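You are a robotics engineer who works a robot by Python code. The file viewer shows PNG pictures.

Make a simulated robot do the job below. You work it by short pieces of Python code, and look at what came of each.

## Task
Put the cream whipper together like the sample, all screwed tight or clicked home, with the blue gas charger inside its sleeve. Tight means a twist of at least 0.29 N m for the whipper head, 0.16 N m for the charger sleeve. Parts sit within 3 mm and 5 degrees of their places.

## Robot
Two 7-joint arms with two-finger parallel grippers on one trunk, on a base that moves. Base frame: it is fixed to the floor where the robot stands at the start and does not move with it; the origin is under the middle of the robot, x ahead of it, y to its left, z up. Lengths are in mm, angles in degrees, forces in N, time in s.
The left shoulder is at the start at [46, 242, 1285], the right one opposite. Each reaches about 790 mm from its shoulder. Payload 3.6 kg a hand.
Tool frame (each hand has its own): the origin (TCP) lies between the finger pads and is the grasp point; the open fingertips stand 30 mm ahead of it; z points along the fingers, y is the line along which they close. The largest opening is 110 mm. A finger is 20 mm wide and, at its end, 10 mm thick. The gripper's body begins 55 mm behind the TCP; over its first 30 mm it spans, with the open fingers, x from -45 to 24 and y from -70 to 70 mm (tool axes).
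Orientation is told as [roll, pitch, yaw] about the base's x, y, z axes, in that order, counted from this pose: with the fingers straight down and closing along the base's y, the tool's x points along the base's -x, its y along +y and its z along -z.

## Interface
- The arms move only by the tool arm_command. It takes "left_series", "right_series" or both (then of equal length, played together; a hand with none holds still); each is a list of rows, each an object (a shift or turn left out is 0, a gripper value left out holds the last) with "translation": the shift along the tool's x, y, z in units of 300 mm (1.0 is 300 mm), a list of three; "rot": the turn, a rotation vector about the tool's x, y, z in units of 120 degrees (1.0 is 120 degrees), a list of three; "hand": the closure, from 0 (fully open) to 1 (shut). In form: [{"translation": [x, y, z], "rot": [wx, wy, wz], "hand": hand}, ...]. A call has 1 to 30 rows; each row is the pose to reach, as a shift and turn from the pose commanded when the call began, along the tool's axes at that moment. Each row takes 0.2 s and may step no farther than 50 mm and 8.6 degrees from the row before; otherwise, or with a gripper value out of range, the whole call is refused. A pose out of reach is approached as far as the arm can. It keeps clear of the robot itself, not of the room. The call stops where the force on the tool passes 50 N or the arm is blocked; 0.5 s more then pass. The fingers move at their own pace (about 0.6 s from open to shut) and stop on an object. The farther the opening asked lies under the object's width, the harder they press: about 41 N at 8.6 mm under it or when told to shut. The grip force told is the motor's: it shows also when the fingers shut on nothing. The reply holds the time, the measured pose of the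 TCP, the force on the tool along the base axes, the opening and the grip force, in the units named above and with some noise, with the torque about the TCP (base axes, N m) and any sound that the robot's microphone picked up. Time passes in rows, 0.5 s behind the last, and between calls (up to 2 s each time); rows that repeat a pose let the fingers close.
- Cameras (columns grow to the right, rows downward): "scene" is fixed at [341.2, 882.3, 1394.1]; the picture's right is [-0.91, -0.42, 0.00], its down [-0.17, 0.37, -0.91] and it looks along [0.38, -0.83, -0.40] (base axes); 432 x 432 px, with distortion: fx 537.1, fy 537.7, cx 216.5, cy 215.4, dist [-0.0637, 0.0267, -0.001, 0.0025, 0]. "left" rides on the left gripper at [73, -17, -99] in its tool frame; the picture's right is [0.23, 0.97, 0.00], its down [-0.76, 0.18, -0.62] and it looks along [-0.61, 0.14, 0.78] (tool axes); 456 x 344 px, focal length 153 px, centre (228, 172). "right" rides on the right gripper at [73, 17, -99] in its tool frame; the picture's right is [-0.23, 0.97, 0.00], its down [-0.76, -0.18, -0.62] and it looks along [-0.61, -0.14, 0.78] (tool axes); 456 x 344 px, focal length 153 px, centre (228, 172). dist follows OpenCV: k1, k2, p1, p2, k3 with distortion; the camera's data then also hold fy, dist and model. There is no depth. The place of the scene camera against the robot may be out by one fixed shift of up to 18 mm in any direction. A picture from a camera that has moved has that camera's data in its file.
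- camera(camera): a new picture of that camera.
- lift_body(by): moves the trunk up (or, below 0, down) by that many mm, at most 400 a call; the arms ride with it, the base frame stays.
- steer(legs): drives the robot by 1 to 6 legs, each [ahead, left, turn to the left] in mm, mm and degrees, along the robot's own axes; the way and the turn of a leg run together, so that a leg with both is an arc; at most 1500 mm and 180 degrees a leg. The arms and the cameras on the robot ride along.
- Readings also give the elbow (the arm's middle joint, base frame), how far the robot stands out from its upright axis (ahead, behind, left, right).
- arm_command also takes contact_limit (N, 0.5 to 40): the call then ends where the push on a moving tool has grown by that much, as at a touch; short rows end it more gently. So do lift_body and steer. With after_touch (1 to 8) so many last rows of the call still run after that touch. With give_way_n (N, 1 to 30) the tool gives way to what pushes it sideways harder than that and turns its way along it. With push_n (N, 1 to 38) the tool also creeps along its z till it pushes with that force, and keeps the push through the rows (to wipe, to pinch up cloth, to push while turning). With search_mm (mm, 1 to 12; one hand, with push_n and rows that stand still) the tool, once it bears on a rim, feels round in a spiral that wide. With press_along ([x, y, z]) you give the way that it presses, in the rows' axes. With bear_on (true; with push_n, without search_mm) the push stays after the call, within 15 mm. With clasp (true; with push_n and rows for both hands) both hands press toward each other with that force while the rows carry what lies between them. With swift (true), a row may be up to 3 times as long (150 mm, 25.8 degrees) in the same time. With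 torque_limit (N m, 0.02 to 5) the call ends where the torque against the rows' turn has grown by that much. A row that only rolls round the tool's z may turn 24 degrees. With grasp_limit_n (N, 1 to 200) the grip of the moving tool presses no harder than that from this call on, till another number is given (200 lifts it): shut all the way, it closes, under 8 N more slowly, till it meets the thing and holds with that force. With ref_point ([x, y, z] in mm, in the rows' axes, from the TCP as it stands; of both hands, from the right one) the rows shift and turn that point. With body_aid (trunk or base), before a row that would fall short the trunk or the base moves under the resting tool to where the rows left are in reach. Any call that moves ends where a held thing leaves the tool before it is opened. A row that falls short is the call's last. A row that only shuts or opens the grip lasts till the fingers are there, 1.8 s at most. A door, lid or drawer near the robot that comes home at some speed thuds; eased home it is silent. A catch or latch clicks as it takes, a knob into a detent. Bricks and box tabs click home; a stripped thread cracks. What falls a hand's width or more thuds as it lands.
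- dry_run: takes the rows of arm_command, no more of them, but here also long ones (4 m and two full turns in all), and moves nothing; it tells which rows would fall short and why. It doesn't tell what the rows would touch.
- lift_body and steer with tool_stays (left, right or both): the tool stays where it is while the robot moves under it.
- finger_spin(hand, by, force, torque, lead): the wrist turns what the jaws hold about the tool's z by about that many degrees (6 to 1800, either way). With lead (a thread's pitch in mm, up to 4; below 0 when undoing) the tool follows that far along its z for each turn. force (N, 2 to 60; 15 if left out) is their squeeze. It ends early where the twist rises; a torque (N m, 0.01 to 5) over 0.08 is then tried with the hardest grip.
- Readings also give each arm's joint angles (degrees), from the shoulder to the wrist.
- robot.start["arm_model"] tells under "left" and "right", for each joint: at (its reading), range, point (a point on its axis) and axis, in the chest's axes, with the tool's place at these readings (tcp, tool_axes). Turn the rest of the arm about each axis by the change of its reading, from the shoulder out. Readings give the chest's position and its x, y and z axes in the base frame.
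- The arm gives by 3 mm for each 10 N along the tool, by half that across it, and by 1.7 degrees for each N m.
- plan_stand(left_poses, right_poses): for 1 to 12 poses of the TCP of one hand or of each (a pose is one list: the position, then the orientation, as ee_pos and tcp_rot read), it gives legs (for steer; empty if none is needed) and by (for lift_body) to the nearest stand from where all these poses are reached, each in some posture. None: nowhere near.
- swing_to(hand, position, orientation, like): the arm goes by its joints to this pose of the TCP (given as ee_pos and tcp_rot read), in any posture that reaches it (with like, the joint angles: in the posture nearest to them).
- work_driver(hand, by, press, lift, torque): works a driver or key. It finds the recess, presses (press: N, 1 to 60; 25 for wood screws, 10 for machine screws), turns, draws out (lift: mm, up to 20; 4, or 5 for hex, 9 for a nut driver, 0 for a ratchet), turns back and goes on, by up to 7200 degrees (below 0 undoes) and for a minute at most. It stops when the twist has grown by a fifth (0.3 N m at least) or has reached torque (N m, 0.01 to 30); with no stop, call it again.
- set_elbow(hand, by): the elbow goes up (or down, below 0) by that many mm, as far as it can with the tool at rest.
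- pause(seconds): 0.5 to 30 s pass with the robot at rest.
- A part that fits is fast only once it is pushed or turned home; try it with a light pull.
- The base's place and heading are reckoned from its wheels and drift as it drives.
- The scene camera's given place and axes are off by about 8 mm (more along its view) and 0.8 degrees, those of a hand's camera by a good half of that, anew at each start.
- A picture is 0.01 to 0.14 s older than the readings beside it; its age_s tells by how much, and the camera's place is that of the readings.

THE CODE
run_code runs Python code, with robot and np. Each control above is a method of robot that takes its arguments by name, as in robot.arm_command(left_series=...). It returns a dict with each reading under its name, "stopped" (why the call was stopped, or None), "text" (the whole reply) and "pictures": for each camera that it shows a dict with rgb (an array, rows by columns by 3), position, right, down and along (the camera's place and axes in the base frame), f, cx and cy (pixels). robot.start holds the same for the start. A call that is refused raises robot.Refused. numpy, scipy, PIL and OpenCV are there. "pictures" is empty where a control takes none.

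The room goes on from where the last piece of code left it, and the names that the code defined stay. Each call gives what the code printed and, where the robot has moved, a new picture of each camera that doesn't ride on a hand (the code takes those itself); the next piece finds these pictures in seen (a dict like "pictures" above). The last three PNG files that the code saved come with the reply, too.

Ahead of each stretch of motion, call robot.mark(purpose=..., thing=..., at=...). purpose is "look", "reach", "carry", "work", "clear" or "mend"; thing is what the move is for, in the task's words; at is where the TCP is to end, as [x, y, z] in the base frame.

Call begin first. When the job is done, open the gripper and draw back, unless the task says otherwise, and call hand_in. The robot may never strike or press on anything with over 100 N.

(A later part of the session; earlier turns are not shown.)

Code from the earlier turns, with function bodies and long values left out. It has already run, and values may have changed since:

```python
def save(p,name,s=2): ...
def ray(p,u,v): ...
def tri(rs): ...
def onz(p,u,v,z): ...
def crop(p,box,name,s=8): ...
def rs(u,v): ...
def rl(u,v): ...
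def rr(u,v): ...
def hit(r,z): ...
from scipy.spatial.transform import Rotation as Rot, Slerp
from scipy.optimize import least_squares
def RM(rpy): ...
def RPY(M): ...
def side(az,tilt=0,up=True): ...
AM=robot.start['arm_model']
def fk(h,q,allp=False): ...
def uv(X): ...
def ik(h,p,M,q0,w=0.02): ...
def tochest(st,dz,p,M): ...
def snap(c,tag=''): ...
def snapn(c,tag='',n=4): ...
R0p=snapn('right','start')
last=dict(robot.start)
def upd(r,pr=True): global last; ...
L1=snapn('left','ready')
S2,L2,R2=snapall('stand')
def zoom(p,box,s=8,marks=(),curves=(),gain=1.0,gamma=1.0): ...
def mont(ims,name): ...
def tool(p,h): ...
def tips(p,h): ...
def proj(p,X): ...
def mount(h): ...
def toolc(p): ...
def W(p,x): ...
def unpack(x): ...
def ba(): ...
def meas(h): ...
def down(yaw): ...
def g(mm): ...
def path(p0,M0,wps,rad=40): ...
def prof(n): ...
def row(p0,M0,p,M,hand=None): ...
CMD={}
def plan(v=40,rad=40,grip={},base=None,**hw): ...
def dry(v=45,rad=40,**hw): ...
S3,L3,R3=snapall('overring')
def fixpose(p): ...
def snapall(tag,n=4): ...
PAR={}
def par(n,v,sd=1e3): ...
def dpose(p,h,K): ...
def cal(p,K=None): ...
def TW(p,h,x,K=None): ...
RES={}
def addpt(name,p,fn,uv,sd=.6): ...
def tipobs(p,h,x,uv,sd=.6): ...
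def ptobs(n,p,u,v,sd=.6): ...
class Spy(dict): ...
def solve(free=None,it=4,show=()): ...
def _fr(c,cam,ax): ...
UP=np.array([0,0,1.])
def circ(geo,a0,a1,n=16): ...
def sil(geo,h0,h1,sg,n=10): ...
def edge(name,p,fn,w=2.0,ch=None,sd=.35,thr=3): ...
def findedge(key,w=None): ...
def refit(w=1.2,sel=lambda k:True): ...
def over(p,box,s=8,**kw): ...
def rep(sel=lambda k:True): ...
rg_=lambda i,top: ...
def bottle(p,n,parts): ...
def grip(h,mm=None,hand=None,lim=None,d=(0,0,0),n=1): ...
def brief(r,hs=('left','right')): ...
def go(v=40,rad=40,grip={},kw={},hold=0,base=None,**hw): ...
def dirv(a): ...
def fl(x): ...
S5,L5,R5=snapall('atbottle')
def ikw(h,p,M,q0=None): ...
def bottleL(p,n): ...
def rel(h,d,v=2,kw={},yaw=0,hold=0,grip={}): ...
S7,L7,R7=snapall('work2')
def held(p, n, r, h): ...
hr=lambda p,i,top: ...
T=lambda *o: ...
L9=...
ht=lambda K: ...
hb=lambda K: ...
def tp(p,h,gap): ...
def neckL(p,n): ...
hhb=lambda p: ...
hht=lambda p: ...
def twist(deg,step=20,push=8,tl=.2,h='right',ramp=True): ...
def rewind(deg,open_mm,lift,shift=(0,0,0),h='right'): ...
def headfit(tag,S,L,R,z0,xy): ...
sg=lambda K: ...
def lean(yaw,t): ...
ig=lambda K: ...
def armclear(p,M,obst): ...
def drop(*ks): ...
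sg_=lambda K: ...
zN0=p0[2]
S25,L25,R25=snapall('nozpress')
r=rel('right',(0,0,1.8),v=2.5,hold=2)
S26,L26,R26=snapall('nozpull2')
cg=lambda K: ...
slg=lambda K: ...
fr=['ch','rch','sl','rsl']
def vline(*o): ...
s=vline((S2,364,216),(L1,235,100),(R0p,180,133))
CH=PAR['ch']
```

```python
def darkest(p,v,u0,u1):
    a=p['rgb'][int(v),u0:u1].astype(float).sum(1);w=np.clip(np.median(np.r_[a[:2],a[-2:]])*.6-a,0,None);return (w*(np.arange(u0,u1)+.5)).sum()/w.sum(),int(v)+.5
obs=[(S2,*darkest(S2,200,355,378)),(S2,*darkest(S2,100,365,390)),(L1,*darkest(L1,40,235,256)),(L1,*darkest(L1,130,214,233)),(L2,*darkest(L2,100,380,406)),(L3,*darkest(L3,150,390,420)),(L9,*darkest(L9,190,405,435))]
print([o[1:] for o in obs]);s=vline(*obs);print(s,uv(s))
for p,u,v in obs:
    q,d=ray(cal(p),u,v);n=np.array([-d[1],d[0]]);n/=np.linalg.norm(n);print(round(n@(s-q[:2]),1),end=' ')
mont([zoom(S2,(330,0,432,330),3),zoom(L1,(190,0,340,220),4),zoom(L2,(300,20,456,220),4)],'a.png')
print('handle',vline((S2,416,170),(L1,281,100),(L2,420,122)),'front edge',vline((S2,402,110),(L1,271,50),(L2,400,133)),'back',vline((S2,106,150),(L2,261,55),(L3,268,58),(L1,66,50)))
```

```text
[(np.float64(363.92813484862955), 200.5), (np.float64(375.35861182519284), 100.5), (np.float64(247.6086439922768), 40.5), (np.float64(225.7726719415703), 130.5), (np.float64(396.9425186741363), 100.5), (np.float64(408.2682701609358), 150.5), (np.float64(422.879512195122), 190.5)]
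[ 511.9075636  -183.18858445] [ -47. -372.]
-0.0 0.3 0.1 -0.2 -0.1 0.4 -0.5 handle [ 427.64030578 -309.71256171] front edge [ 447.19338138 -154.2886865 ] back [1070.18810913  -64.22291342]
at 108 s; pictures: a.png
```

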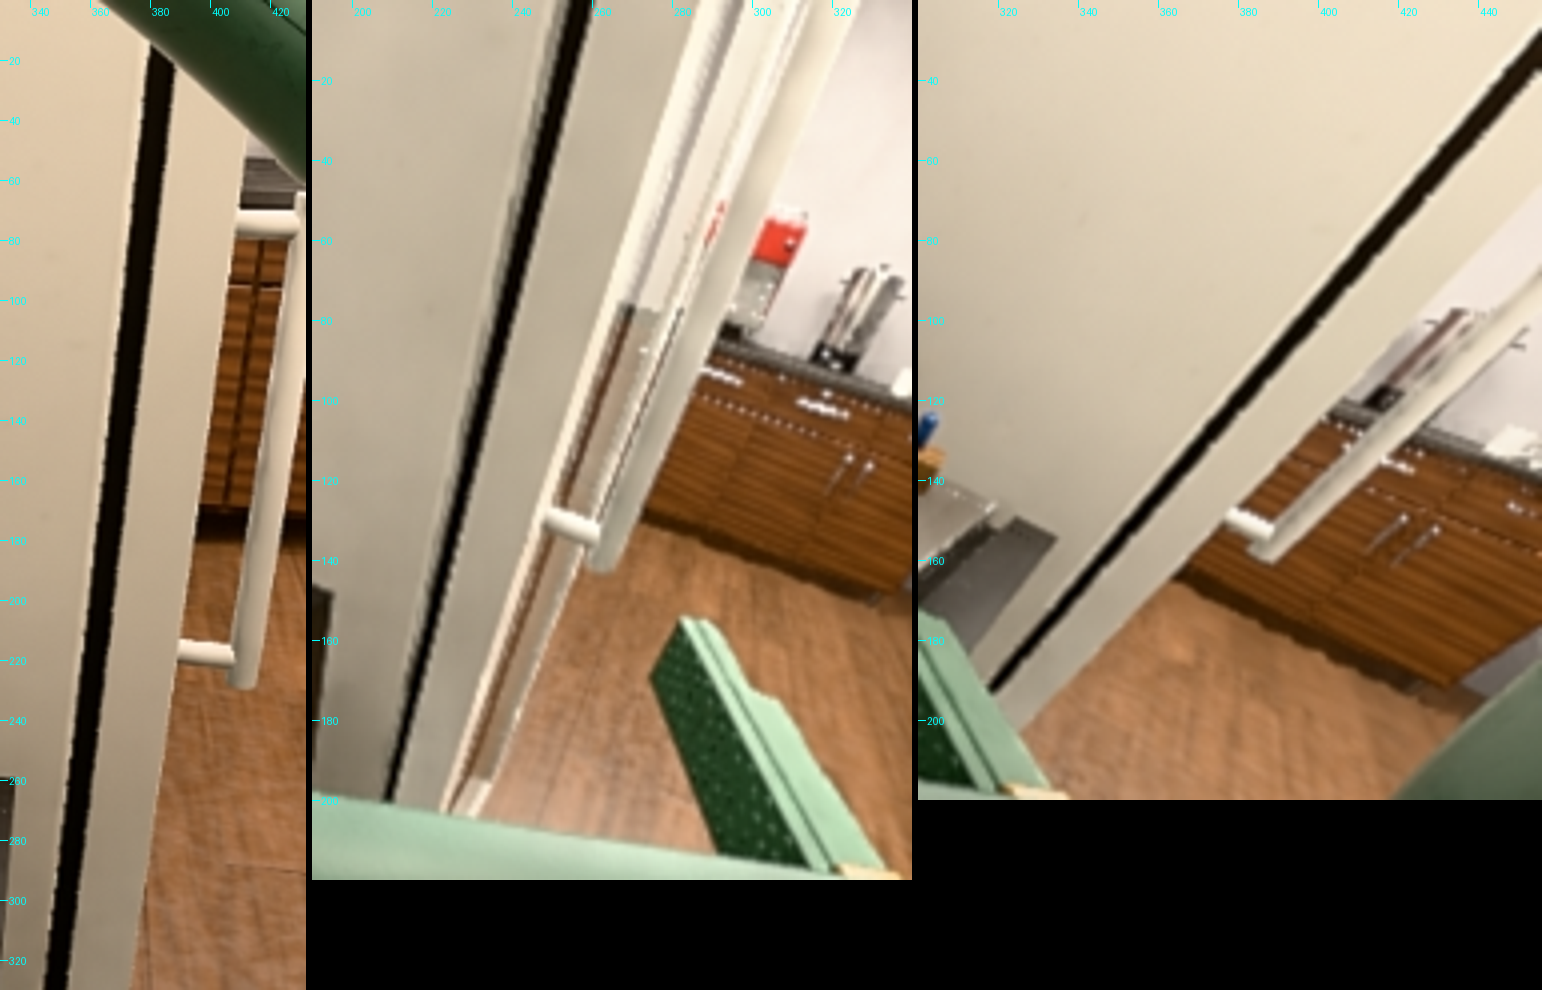

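```python
def sim(w,q0=None,start=None,rad=50,n=14,h='right',pr=True):
    Cc=np.array(last['chest axes']).T;cc=np.array(last['chest position'])
    q=np.array(last[h+'_joint angles'] if q0 is None else q0,float);p0,M0=start or meas(h);f,Ln=path(p0,M0,w,rad);out=[]
    for s in np.linspace(0,1,n+1)[1:]:
        p,M=f(s*Ln);q,e=ik(h,Cc.T@(p-cc),Cc.T@M,q);pts=fk(h,q,True)[2]@Cc.T+cc;out.append((q,e,pts[3]))
    vs=[uv(o[2])[1] for o in out]
    if pr: print('  min v',min(vs),'err',round(max(o[1] for o in out),1),'end q',q.round(),'elbow',out[-1][2].round(),uv(out[-1][2]))
    return q
G=np.r_[CH,933]
for yaw,t in((-54,0),(-54,30),(-90,20),(-90,30),(-90,40),(-110,30),(-110,40),(-130,30),(-75,45)):
    M=lean(yaw,t);g0=G-16*M[:,2];print(yaw,t,end='')
    sim([([620,324,1185],None),(g0+[0,20,170],M),(g0,M)])
Cc=np.array(last['chest axes']).T;cc=np.array(last['chest position'])
for zt_ in (1050,1120,1200,1280,1340,1380,1410):
  best=None
  for q0 in ([98,85,-121,104,-118,75,-108],[30,60,-60,104,-150,110,-130],[20,110,-40,104,-90,60,-100]):
    rg=np.array(AM['right']['range']);p=Cc.T@(np.r_[CH,950]-cc);M=Cc.T@down(-54)
    def f(q):
        a,Bm,pts=fk('right',q,True);return np.r_[a-p,Rot.from_matrix(Bm@M.T).as_rotvec()*300,((Cc@pts[3]+cc)[2]-zt_)*.3]
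    s=least_squares(f,q0,bounds=(rg[:,0],rg[:,1]));e=Cc@fk('right',s.x,True)[2][3]+cc
    if s.cost<1: print(zt_,s.x.round(),e.round(),uv(e));break
```

```text
-54 0  min v -334.0 err 0.0 end q [ 107.   84. -131.  104. -117.   73. -103.] elbow [ 471. -146. 1276.] [ -79. -327.]
-54 30  min v -323.0 err 0.0 end q [ 109.   74. -142.  119. -159.   88.  -70.] elbow [ 510. -117. 1286.] [ -34. -307.]
-90 20  min v -314.0 err 0.0 end q [ 103.   73. -131.  107. -135.   90.  -56.] elbow [ 517. -110. 1281.] [ -26. -302.]
-90 30  min v -294.0 err 0.0 end q [ 102.   66. -133.  106. -141.   98.  -52.] elbow [ 543.  -83. 1283.] [   5. -281.]
-90 40  min v -268.0 err 0.0 end q [ 101.   58. -136.  103. -145.  106.  -50.] elbow [ 567.  -51. 1282.] [  36. -254.]
-110 30  min v -285.0 err 0.0 end q [  99.   64. -129.   97. -131.  102.  -44.] elbow [ 551.  -73. 1277.] [  15. -273.]
-110 40  min v -257.0 err 0.0 end q [  97.   56. -132.   92. -133.  109.  -45.] elbow [ 574.  -39. 1274.] [  45. -245.]
-130 30  min v -282.0 err 0.0 end q [  96.   63. -125.   88. -123.  104.  -36.] elbow [ 554.  -69. 1270.] [  19. -269.]
-75 45  min v -267.0 err 0.0 end q [ 101.   58. -141.  110. -157.  107.  -53.] elbow [ 569.  -48. 1282.] [  38. -252.]
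1120 [  -1.   58.    5.  104. -162.  120. -135.] [ 417. -124. 1120.] [-126. -293.]
1200 [   3.   76.  -13.  104. -136.   95. -116.] [ 440. -151. 1200.] [-110. -325.]
1280 [ 113.   84. -138.  104. -116.   72. -103.] [ 472. -145. 1280.] [ -77. -326.]
1380 [-42. 124.  -6. 104. -80.  37. -97.] [ 533.  -71. 1380.] [  -2. -267.]
1410 [ -48.  144.  -19.  104.  -21.   18. -133.] [ 572.   19. 1410.] [  55. -188.]
at 108 s; pictures: none, as the robot has not moved
```

```python
robot.mark(purpose='clear',thing='nozzle',at=[621,324,1175])
p0,M0=meas('right')
rows=[row(p0,M0,p0+[0,0,-2],M0,g(36))]*2+[row(p0,M0,p0+[0,0,56*s],M0) for s in prof(4)]
r=upd(robot.arm_command(right_series=rows),False);brief(r);CMD['right']=None
S27,L27,R27=snapall('nozdone')
MC=lean(-90,40);G=np.r_[PAR['ch'],933]-17*MC[:,2];hov=G+[0,35,50]
w=[([665,190,1175],lean(-75,30)),(hov,MC)]
sim(w);d=dry(v=40,rad=70,right=w)
if 'every row is in reach' in d['text']:
    robot.mark(purpose='reach',thing='blue gas charger',at=fl(G))
    r=go(v=38,rad=70,right=w);print(last['right_elbow'],uv(last['right_elbow']))
    S28,L28,R28=snapall('overch')
    edge('c_l',R28,sil(cg,5,26,-1,5),w=3,ch=(-1,0,1));edge('c_r',R28,sil(cg,5,26,1,5),w=3,ch=(-1,0,1));solve(show=['ch','rch'])
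    save(L28,'left.png');mont([over(R28,(170,70,300,200),6),zoom(S27,(175,190,265,300),7)],'b.png')
```

```text
t 109.2 stopped: None {"right joints allow a turn about the tool's z of": [280.0, -90.0]}
  left [608.2, 339.8, 1009.7] [-55.6, 89.7, 95.9] F [1.0, 0.1, -8.2] T [-0.01, -0.02, 0.01] gap 76.9 40.2 q [ 29.   9. -70.  97. 127.  25.  65.]
  right [622.8, 325.5, 1175.9] [0.1, -9.9, -41.7] F [0.0, -0.3, -0.4] T [-0.03, 0.02, 0.02] gap 36.5 0.0 q [ 120.   37. -105.  113. -114.  109.  -79.]
  min v -243.0 err 0.0 end q [ 109.   55. -137.  108. -142.  113.  -52.] elbow [ 573.  -38. 1311.] [  45. -243.]
15 every row is in reach
t 112.7 stopped: None {"right joints allow a turn about the tool's z of": [240.0, -120.0]}
  right [670.6, 51.7, 996.9] [0.1, -40.1, -90.3] F [0.1, -0.8, 0.4] T [-0.02, -0.02, 0.03] gap 36.5 0.1 q [ 110.   55. -138.  108. -141.  113.  -51.]
[571.4, -35.7, 1312.5] [  43. -241.]
ch [674.49   7.45] +- [0.34 0.9 ]
rch [7.71] +- [0.08]
at 113 s; pictures: scene, left.png, b.png
```

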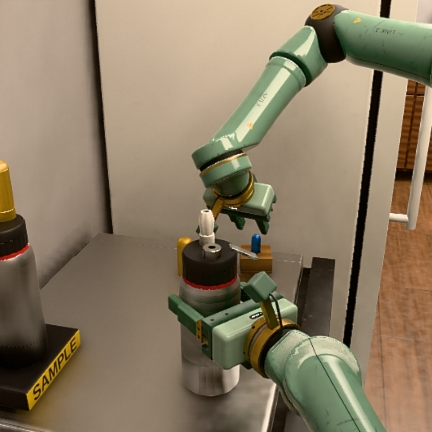

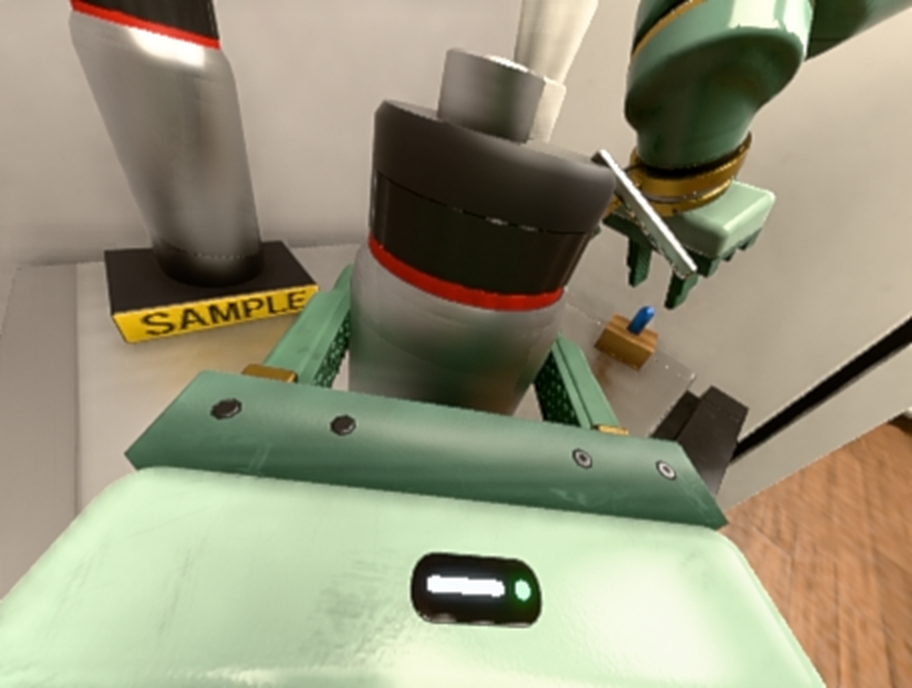

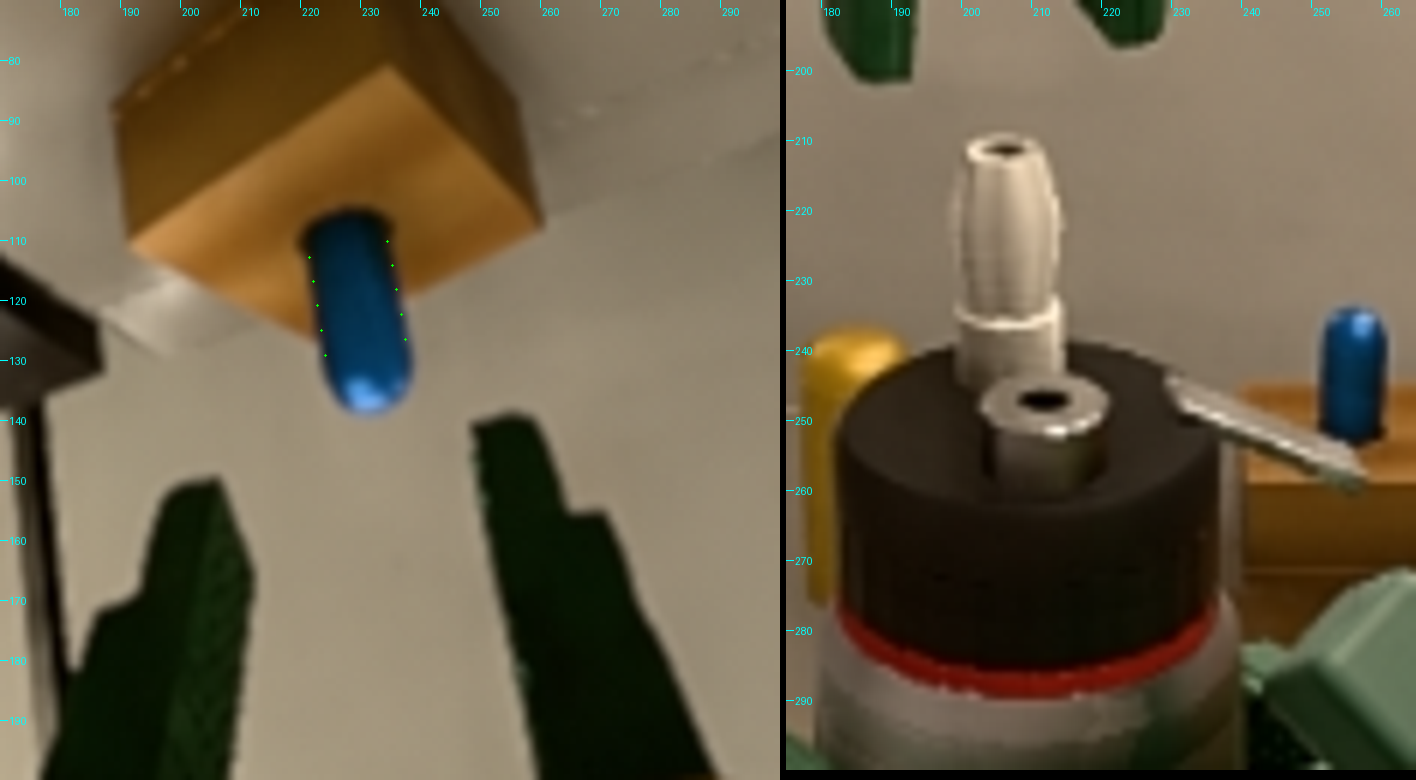

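```python
ptobs('bA',R28,234.8,80.5);ptobs('bB',R28,191,110.7);ptobs('bD',R28,260.7,107.6);ptobs('chtop',R28,231.4,132);ptobs('bB0',R28,188,87.2)
RES['chlink']=lambda K:(K['ch']-K['chtop'][:2])/.7
solve(show=['ch','chtop','bA','bB'])
G=np.r_[PAR['ch'],933]-17*MC[:,2]
r=go(v=20,right=[(G,MC)])
S29,L29,R29=snapall('atch')
edge('c_l',R29,sil(cg,5,26,-1,5),w=3,ch=(-1,0,1));edge('c_r',R29,sil(cg,5,26,1,5),w=3,ch=(-1,0,1));solve(show=['ch','rch'])
t,M=dpose(R29,'right',PAR);ct=M.T@(np.r_[PAR['ch'],933]-t);print(ct,last['right_elbow'])
mont([over(R29,(170,90,300,210),6,marks=proj(cal(R29),[PAR['chtop'],PAR['bA']])),zoom(L29,(280,120,370,200),8)],'a.png')
```

```text
ch [674.51   7.15] +- [0.34 0.84]
chtop [674.35   7.18 940.13] +- [0.53 0.99 0.74]
bA [688.85  47.23 911.21] +- [0.57 1.09 0.94]
bB [634.64  20.45 910.44] +- [0.63 1.11 0.94]
t 114.1 stopped: None {"right joints allow a turn about the tool's z of": [230.0, -120.0]}
  right [673.9, 17.1, 944.9] [0.2, -40.1, -90.3] F [0.5, -0.1, -0.3] T [0.0, 0.0, -0.03] gap 36.5 0.0 q [ 102.   58. -138.  103. -143.  104.  -49.]
ch [674.69   7.13] +- [0.28 0.78]
rch [7.79] +- [0.07]
[ 0.08686067  1.07149308 15.48779678] [568.6, -48.3, 1285.7]
at 114 s; pictures: scene, a.png
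```

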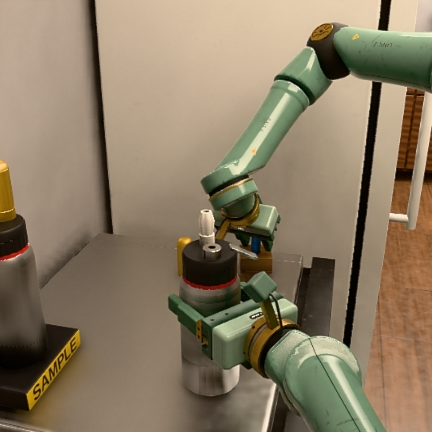

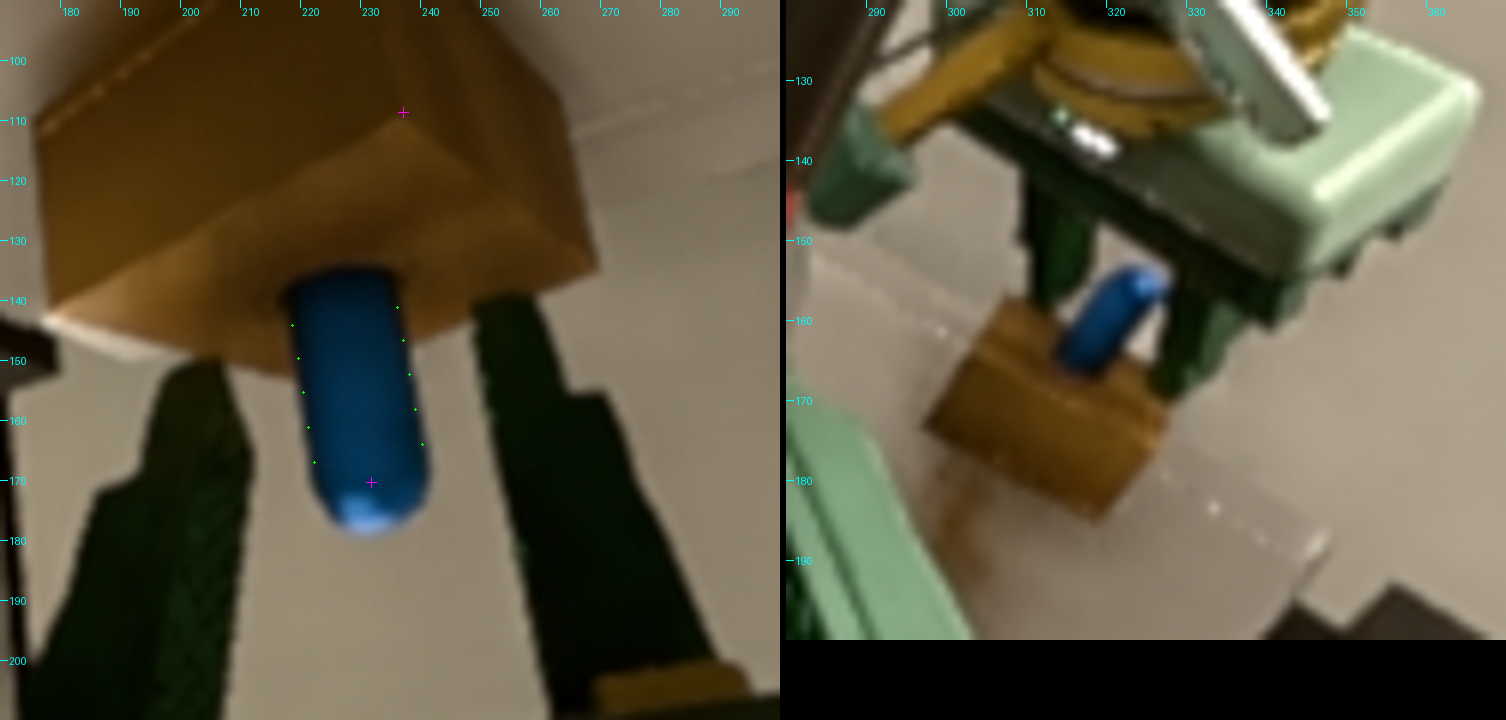

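```python
r=grip('right',hand=1,lim=22,d=M[:,1]*.8+[0,0,1],n=3)
t,M=meas('right');gp=M.T@(np.r_[PAR['ch'],933]-t);gp[1]=0;cax=M.T@UP;print(gp,cax)
CMD['right']=None;IN=PAR['inl'].copy();tgt=np.r_[IN[:2],1153]-M@gp
robot.mark(purpose='carry',thing='blue gas charger',at=fl(tgt))
r=go(v=13,right=[(t+[0,0,45],M)])
S30,L30,R30=snapall('chup');mont([zoom(R30,(170,60,300,200),6,gamma=.7),zoom(L30,(280,100,370,200),8)],'a.png')
w=[([668,70,1175],M),(tgt+[0,0,48],M),(tgt,M)];MC=M
sim(w,rad=35);d=dry(v=40,rad=50,right=w)
```

```text
t 115.1 stopped: None {'left_mean force': [0.09, 0.75, -8.32], 'right_mean force': [-0.01, 0.07, -0.07], "right joints allow a turn about the tool's z of": [230.0, -120.0]}
  right [675.6, 17.6, 944.7] [0.0, -40.1, -90.2] F [0.1, -0.7, 0.1] T [-0.01, 0.04, -0.01] gap 21.5 0.0 q [ 102.   57. -138.  103. -143.  105.  -49.]
[-0.47378544  0.         15.69465357] [-0.64412363  0.         -0.7649214 ]
t 116.5 stopped: None {"right joints allow a turn about the tool's z of": [240.0, -120.0]}
  right [674.8, 17.3, 991.9] [-0.2, -40.1, -90.0] F [-0.5, 0.9, -0.9] T [-0.02, 0.02, -0.01] gap 16.4 19.7 q [ 108.   62. -136.  108. -147.  114.  -57.]
  min v -268.0 err 0.0 end q [ 116.    9. -114.   88. -125.  148.  -57.] elbow [ 586.  205. 1386.] [110.  -9.]
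17 every row is in reach
at 117 s; pictures: scene, a.png
```

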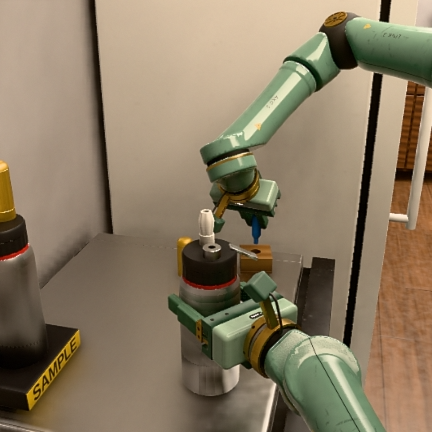

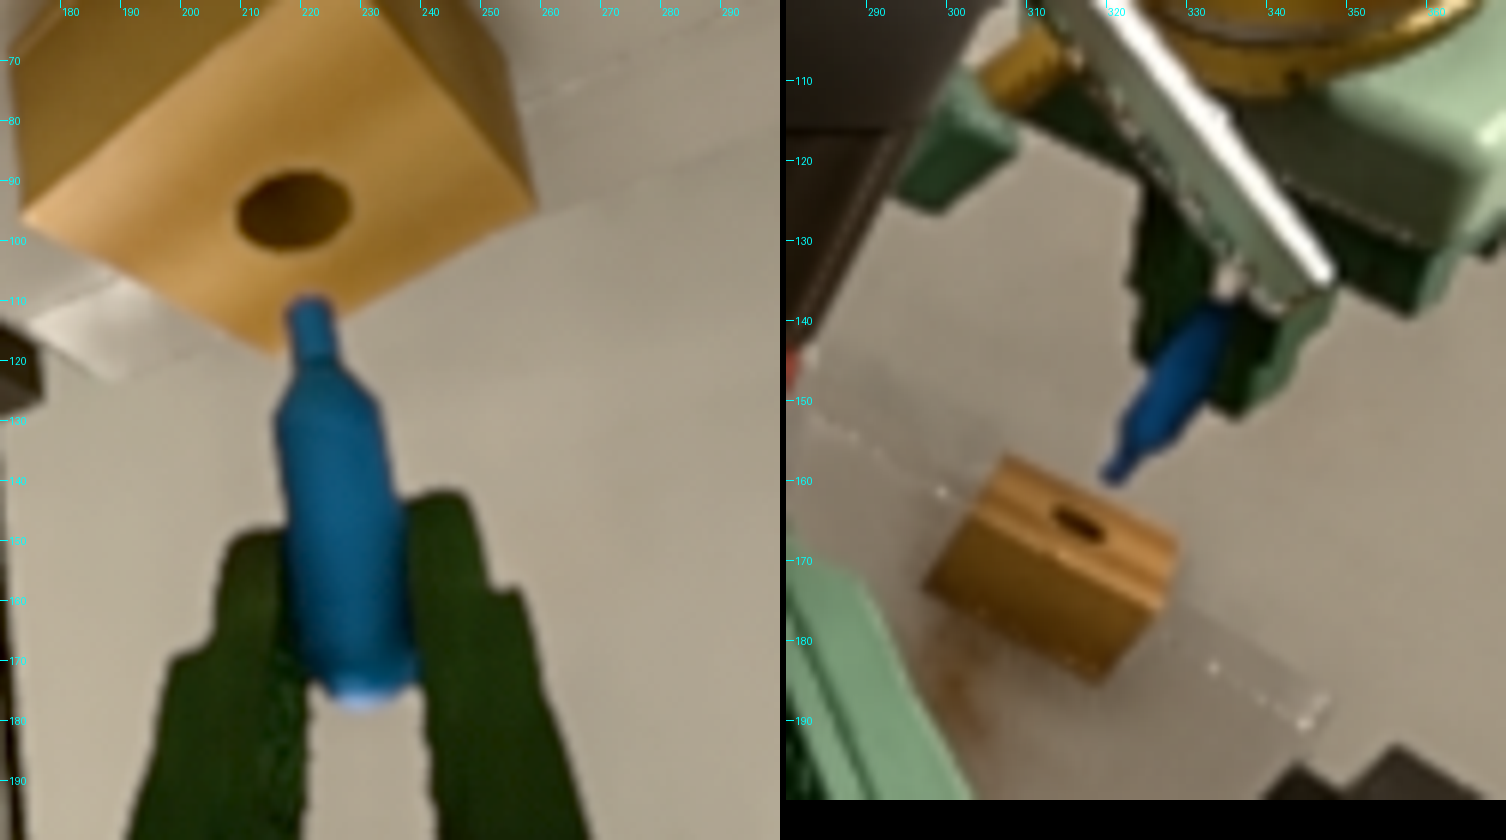

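```python
r=go(v=40,rad=50,right=w)
S31,L31,R31=snapall('chover')
b=gp-cax*52
par('chh',[b[0],0,b[2],cax[0]/-cax[2],0],[2,.5,2,.04,.012]);par('rnk',3.6,.5)
cn=lambda p,h=0:held(p,'chh',lambda K:K['rnk'][0],h);cb=lambda p,h=0:held(p,'chh',lambda K:K['rch'][0],h)
BL=(-1,0,1)
for p in (R30,R31,S31):
    edge('k_l',p,sil(cn(p),1.5,8,-1,4),w=2,ch=BL);edge('k_r',p,sil(cn(p),1.5,8,1,4),w=2,ch=BL);edge('k_b',p,circ(cn(p),-40,40,4),w=3,ch=BL)
    edge('kb_l',p,sil(cb(p),20,30,-1,4),w=2,ch=BL);edge('kb_r',p,sil(cb(p),20,30,1,4),w=2,ch=BL)
p=L31;edge('k_l',p,sil(cn(p),1,3,-1,3),w=4,ch=BL);edge('k_r',p,sil(cn(p),1,3,1,3),w=4,ch=BL)
mont([over(L31,(205,0,305,80),8),over(S31,(180,180,245,265),9,marks=proj(cal(S31),[PAR['inl']]))],'a.png');over(R31,(180,70,270,190),8,marks=proj(cal(R31),[PAR['inl']])).save('b.png')
```

```text
t 120.3 stopped: None {"right joints allow a turn about the tool's z of": [240.0, -120.0]}
  right [600.8, 361.3, 1165.0] [-0.2, -40.2, -90.1] F [-0.3, 0.1, 0.5] T [0.01, 0.0, 0.01] gap 16.4 20.0 q [ 117.    9. -115.   88. -122.  145.  -56.]
at 120 s; pictures: scene, a.png, b.png
```

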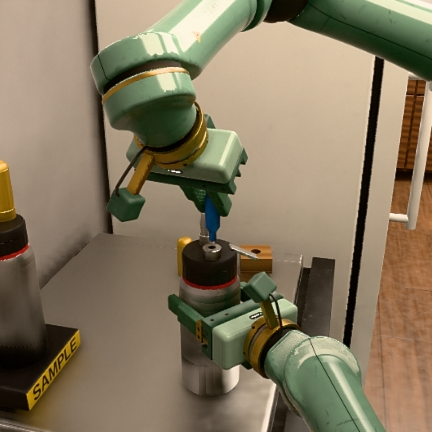

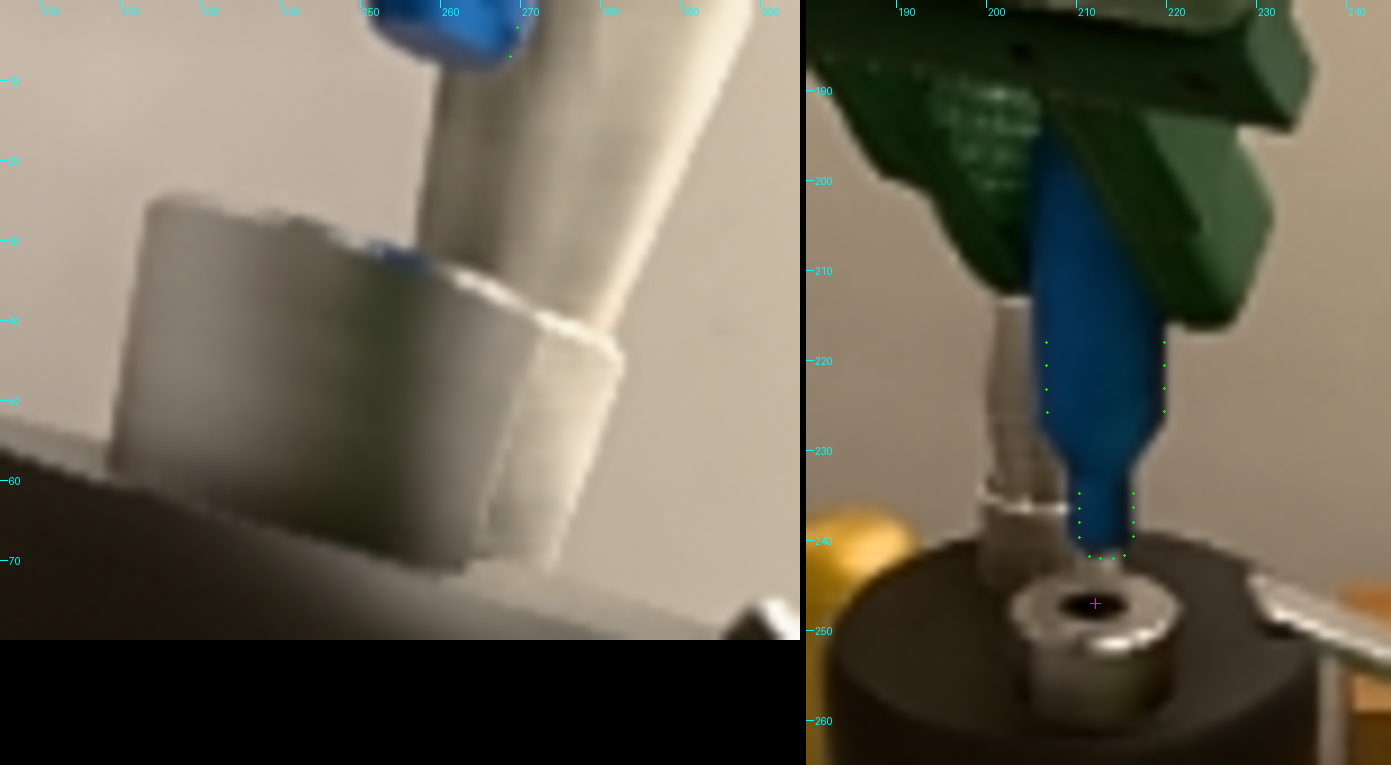

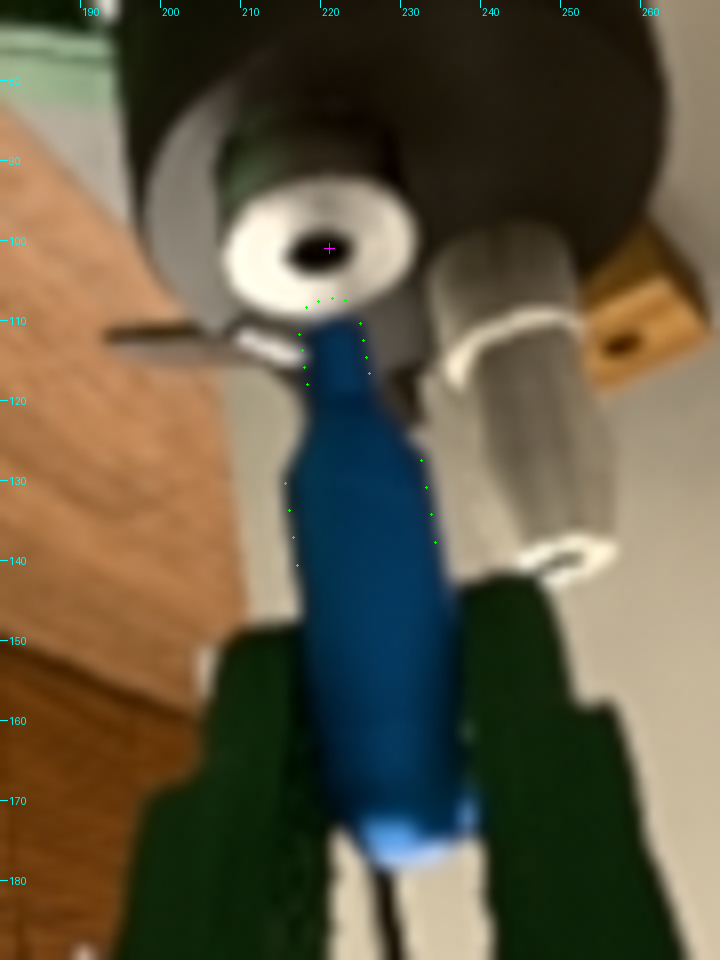

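```python
par('inl2',PAR['inl'],[3,3,.7]);ptobs('inl2',S31,211.8,247.3,.3);ptobs('inl2',R31,220,101.4,.3)
ig2=lambda K:(K['inl2'],K['ri'][0])
edge('i_l',L31,sil(ig2,-10,-3,-1,6),w=3);edge('i_r',L31,sil(ig2,-10,-3,1,6),w=2)
drop(('k_l','chover','left'),('k_r','chover','left'))
addpt('k_L',L31,lambda K:cn(L31)(K)[0],(260.7,4.3),.5)
for i in range(3): solve(it=2);refit(2,sel=lambda k:k[1] in('chover','chup'))
solve(show=['chh','rnk','rch','inl2','d_choverright','d_choverleft']);rep(lambda k:k[1]=='chover')
c,_,ax=cn(R31)(PAR);print(c,ax,PAR['inl2']-c)
mont([over(S31,(190,195,235,260),10,marks=proj(cal(S31),[PAR['inl2']])),over(R31,(195,85,250,185),8,marks=proj(cal(R31),[PAR['inl2']]))],'a.png')
print(proj(cal(L31),[c]))
```

```text
chh [31.45  0.16 54.22 -0.84  0.  ] +- [0.24 0.17 0.54 0.03 0.01]
rnk [3.49] +- [0.08]
rch [7.84] +- [0.05]
inl2 [ 601.68  351.83 1092.64] +- [0.33 0.42 0.36]
d_choverright [ 0.58  0.3  -0.41  0.03 -0.05  0.01] +- [0.29 0.35 0.3  0.12 0.12 0.12]
d_choverleft [ 0.4   0.37  0.12 -0.05  0.05 -0.01] +- [0.34 0.34 0.31 0.12 0.12 0.12]
('k_l', 'chover', 'right') 4 0.11 0.24
('k_r', 'chover', 'right') 4 0.19 0.48
('k_b', 'chover', 'right') 4 0.37 0.09
('kb_l', 'chover', 'right') 4 -0.03 0.07
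('kb_r', 'chover', 'right') 4 0.02 0.08
('k_l', 'chover', 'scene') 4 0.26 0.03
('k_r', 'chover', 'scene') 4 -0.02 0.12
('k_b', 'chover', 'scene') 4 -0.17 0.04
('kb_l', 'chover', 'scene') 4 0.22 0.09
('kb_r', 'chover', 'scene') 4 -0.22 0.05
('i_l', 'chover', 'left') 6 0.03 0.11
('i_r', 'chover', 'left') 3 -0.18 1.18
[ 601.39467816  350.65149534 1102.86899871] [0.00442046 0.00120899 0.9999895 ] [  0.28527965   1.17629793 -10.23158955]
[[260.62324402   4.22785731]]
at 120 s; pictures: a.png
```

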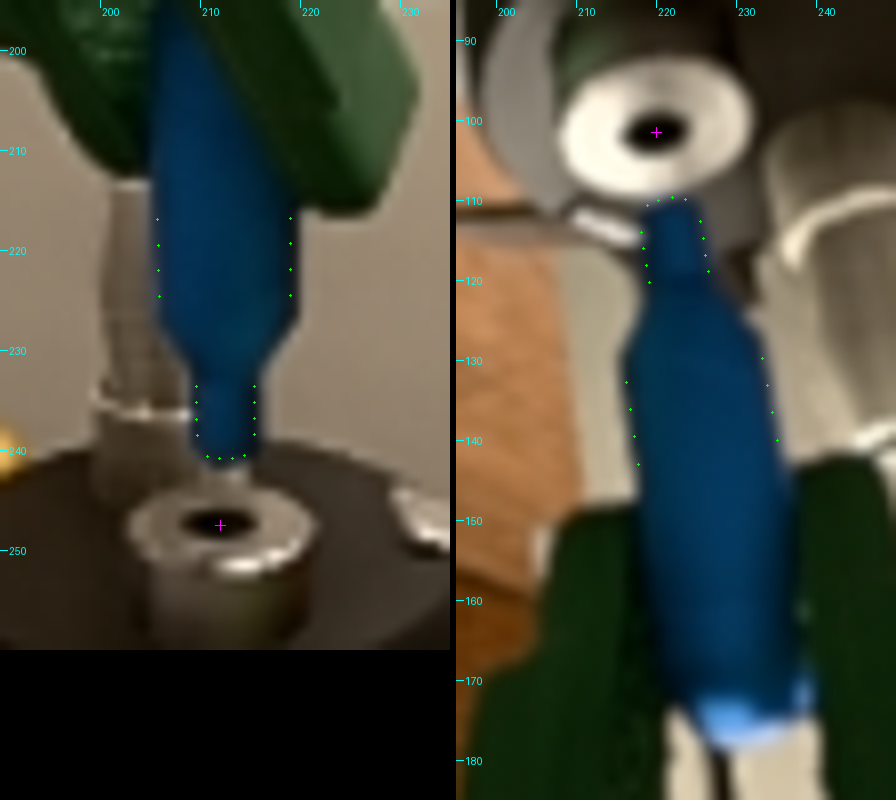

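```python
p0,M0=dpose(R31,'right',PAR);d=np.array([.35,1.15,0]);zC0=p0[2]
r=go(v=2.8,rad=1.5,kw=dict(contact_limit=4),base={'right':(p0,M0)},right=[(p0+d+[0,0,-5],M0),(p0+d+[0,0,-22],M0)])
S32,L32,R32=snapall('chin');print('down',zC0-last['right_ee_pos'][2],last['left_contact_force'])
mont([zoom(L32,(205,0,305,80),7),zoom(S32,(180,180,245,265),7),zoom(R32,(185,80,270,190),6)],'a.png')
```

```text
t 122.7 stopped: stopped in row 9 (right hand): the force on the tool changed by as much as was asked; the commanded pose now lies on the row's line, as far along as the tool got {"right joints allow a turn about the tool's z of": [240.0, -120.0]}
  right [601.6, 363.1, 1149.4] [-0.3, -40.3, -90.0] F [0.6, -0.1, -2.6] T [0.0, 0.06, 0.02] gap 16.4 19.8 q [ 115.    9. -115.   87. -122.  144.  -54.]
down 15.185818320731869 [0.1, 1.0, -6.5]
at 123 s; pictures: scene, a.png
```

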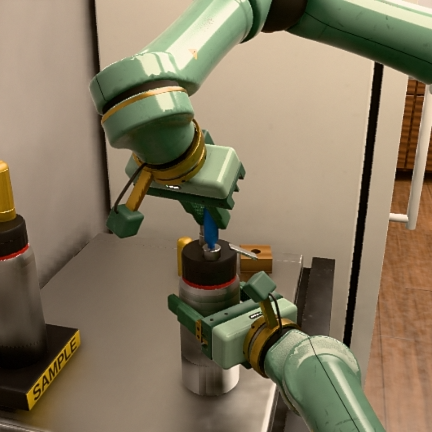

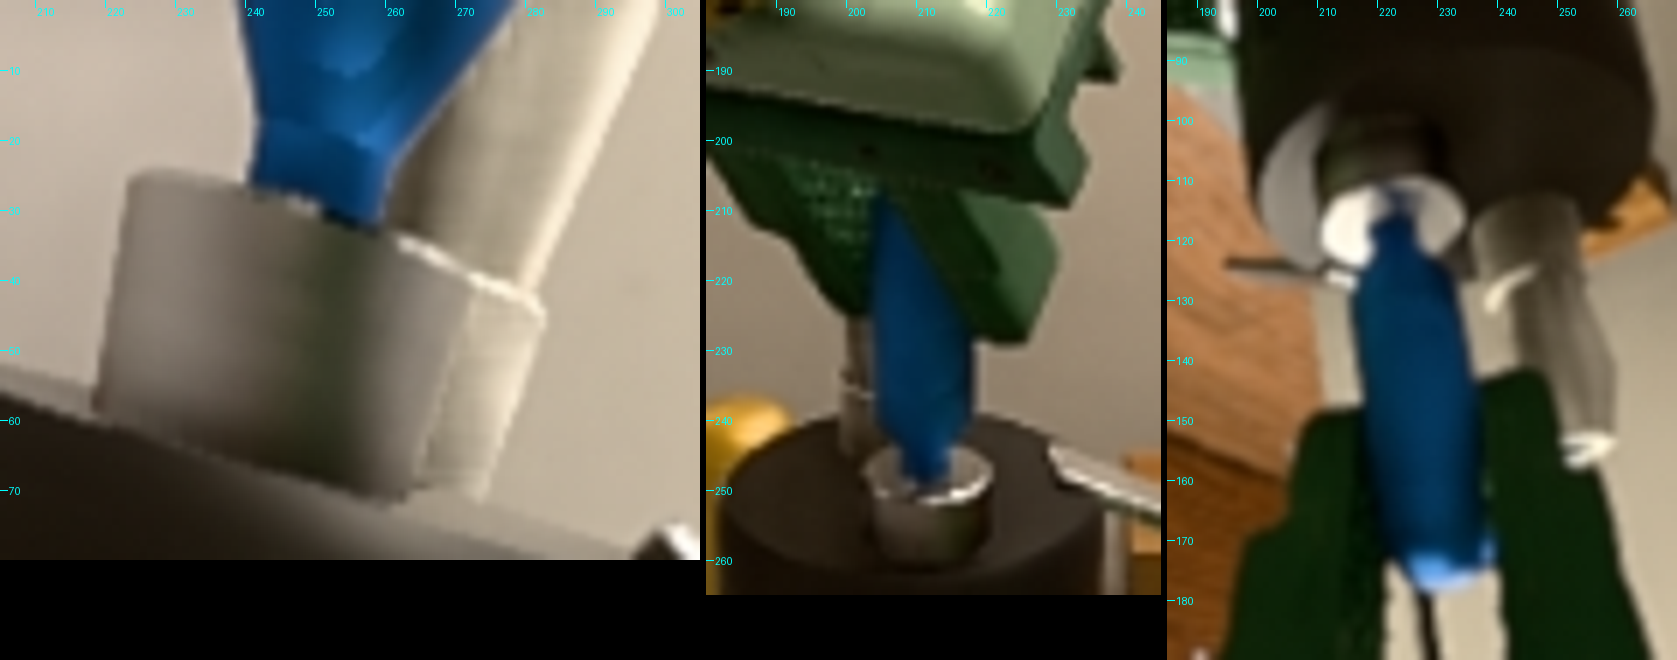

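```python
r=rel('right',(0,0,-8),v=1.5,kw=dict(contact_limit=9))
S33,L33,R33=snapall('chin2');print('down',zC0-last['right_ee_pos'][2],last['left_contact_force'],last['left_ee_pos'])
mont([zoom(L33,(205,0,305,80),7),zoom(S33,(180,180,245,265),7),zoom(R33,(185,80,270,190),6)],'a.png')
```

```text
t 124.9 stopped: stopped in row 8 (right hand): the force on the tool changed by as much as was asked; the commanded pose now lies on the row's line, as far along as the tool got {"right joints allow a turn about the tool's z of": [240.0, -120.0], 'heard': 'snap'}
  right [601.2, 362.0, 1144.0] [0.3, -40.1, -90.3] F [0.7, -0.4, -1.0] T [-0.05, 0.01, -0.05] gap 16.4 19.7 q [ 114.    9. -115.   88. -123.  143.  -53.]
down 20.58581832073196 [-0.2, 0.3, -8.3] [608.0, 339.7, 1009.7]
at 125 s; pictures: scene, a.png
```

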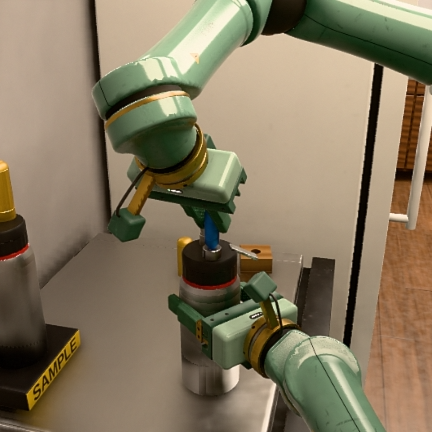

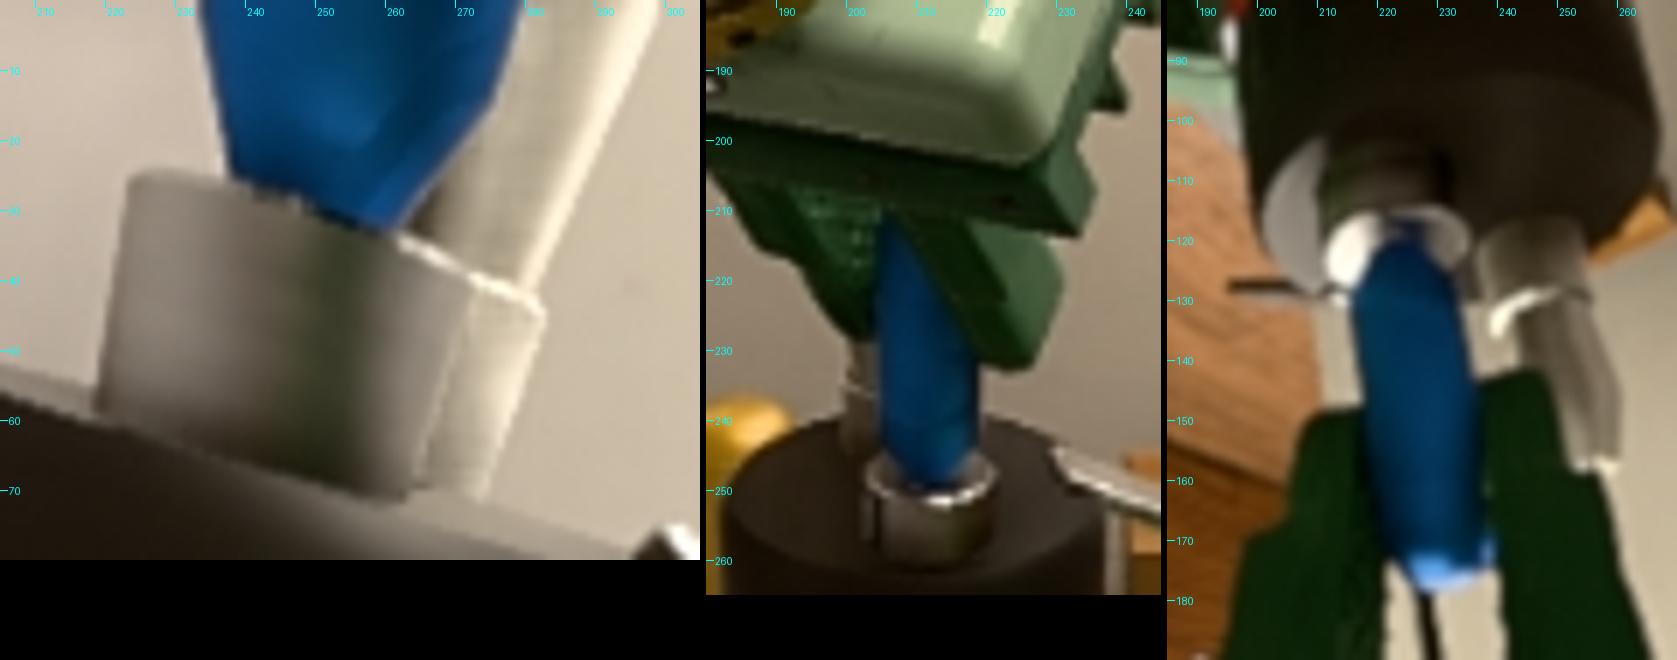

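```python
robot.mark(purpose='work',thing='blue gas charger',at=fl(meas('right')[0]))
r=rel('right',(0,0,.7),v=2,hold=2)
S34,L34,R34=snapall('chpull');print('down',zC0-last['right_ee_pos'][2],last['left_contact_force'],last['left_ee_pos'])
def zat(p,u,v,xy):
    o,d=ray(cal(p),u,v);t=((np.array(xy)-o[:2])@d[:2])/(d[:2]@d[:2]);return (o+t*d).round(1)
cs=lambda p,xy,zs,r:[proj(cal(p),circ(lambda K:(np.r_[xy,z],rr),-180,180,40)(PAR,cal(p)['position'])) for z,rr in zip(zs,r)]
SLV=PAR['sl']
mont([zoom(L34,(205,0,305,80),6),zoom(S2,(170,230,200,285),14,curves=cs(S2,SLV,[879.5,942,950],[14,14,8])),zoom(L1,(20,78,72,132),10,curves=cs(L1,SLV,[879.5,942,950],[14,14,8]))],'a.png')
ss=vline((L2,181.3,12),(R2,190.5,216));print(ss,PAR['smp'])
ss=PAR['smp']+17.3*dirv(-78)
zoom(S2,(0,150,50,270),8,curves=cs(S2,ss,[1111,1173.5,1181.5],[14,14,8])+cs(S2,PAR['smp'],[1111],[32])).save('b.png')
```

```text
t 125.6 stopped: None {'left_mean force': [-0.17, -0.47, -7.86], 'right_mean force': [0.15, 0.98, -0.91], "right joints allow a turn about the tool's z of": [240.0, -120.0]}
  right [601.4, 361.8, 1144.1] [0.1, -40.0, -90.4] F [0.3, 1.1, -0.7] T [0.05, -0.01, -0.04] gap 16.4 19.8 q [ 114.    9. -115.   88. -123.  143.  -53.]
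down 20.48581832073205 [-0.2, -0.9, -8.0] [608.1, 339.6, 1009.8]
[864.6740582  424.62534305] [863.64888403 440.09392103]
Traceback (most recent call last):
  File "code63", line 11, in <module>
    ss=PAR['smp']+17.3*dirv(-78)
       ~~~~~~~~~~^~~~~~~~~~~~~~~
ValueError: operands could not be broadcast together with shapes (2,) (3,)
at 126 s; pictures: scene, a.png
```

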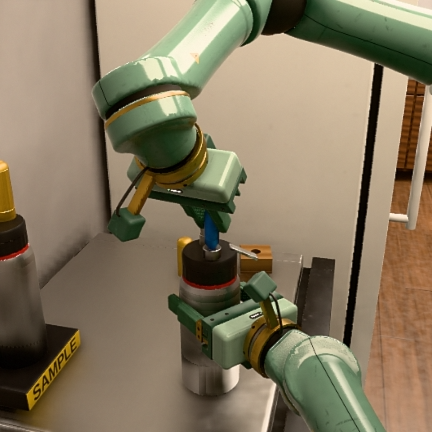

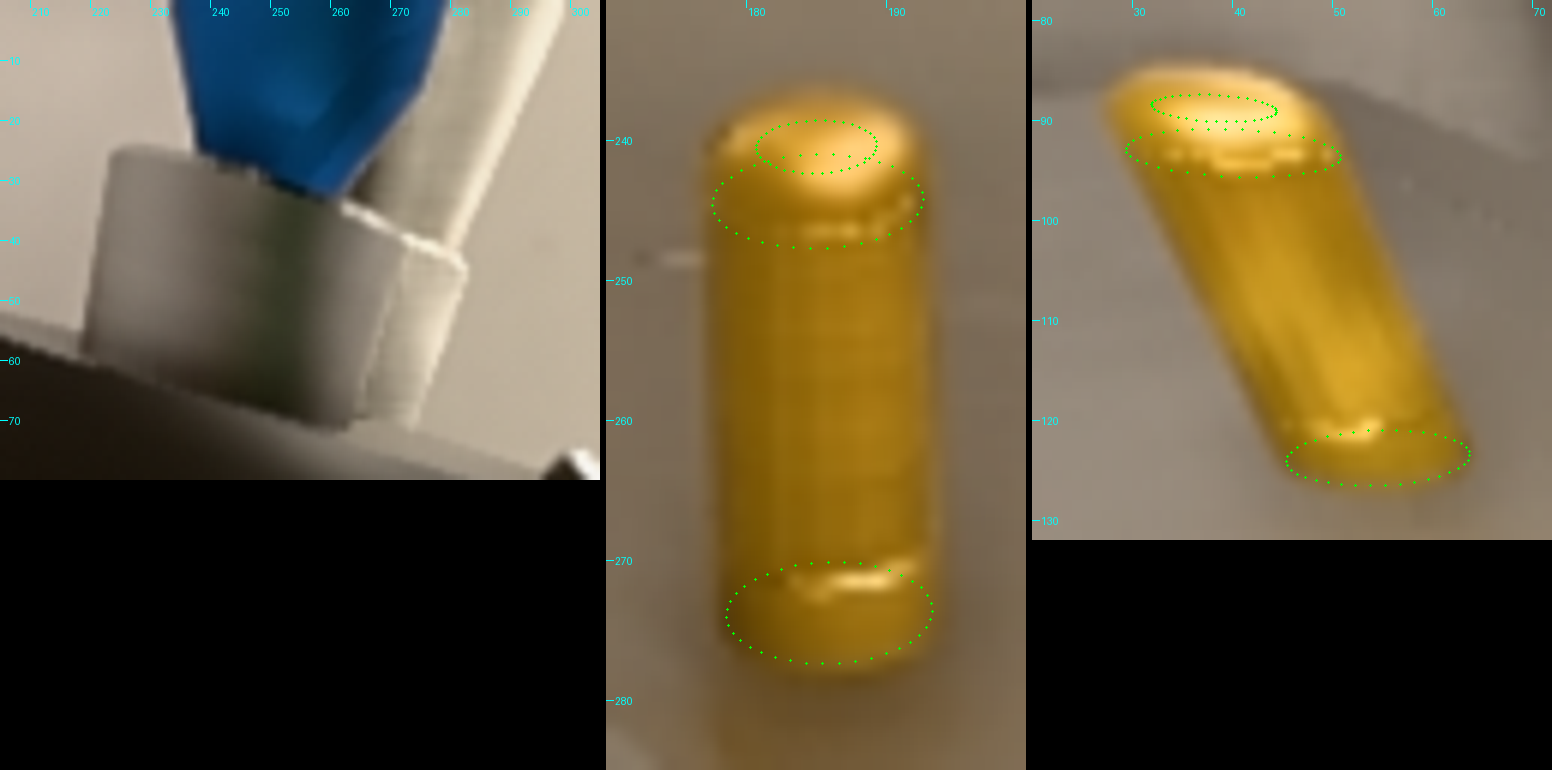

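```python
ss=PAR['smp']+17.3*dirv(-80)[:2]
zoom(S2,(0,150,50,270),8,curves=cs(S2,ss,[1111,1177,1186],[14.7,14.7,8])+cs(S2,PAR['smp'],[1111],[32])).save('c.png')
p0,M0=meas('right');up=np.array([0,14,48.]);MS=down(-20)
w=[([735,170,1190],lean(-40,12)),(np.r_[SLV,1080],MS),(np.r_[SLV,1008],MS)]
q=sim([(p0+up,M0)]+w+[(np.r_[SLV,958],MS)],n=20)
```

```text
min v -271.0 err 0.0 end q [  95.   60. -117.   79. -106.   76. -141.] elbow [ 565.  -53. 1271.] [  33. -256.]
at 126 s; pictures: c.png
```

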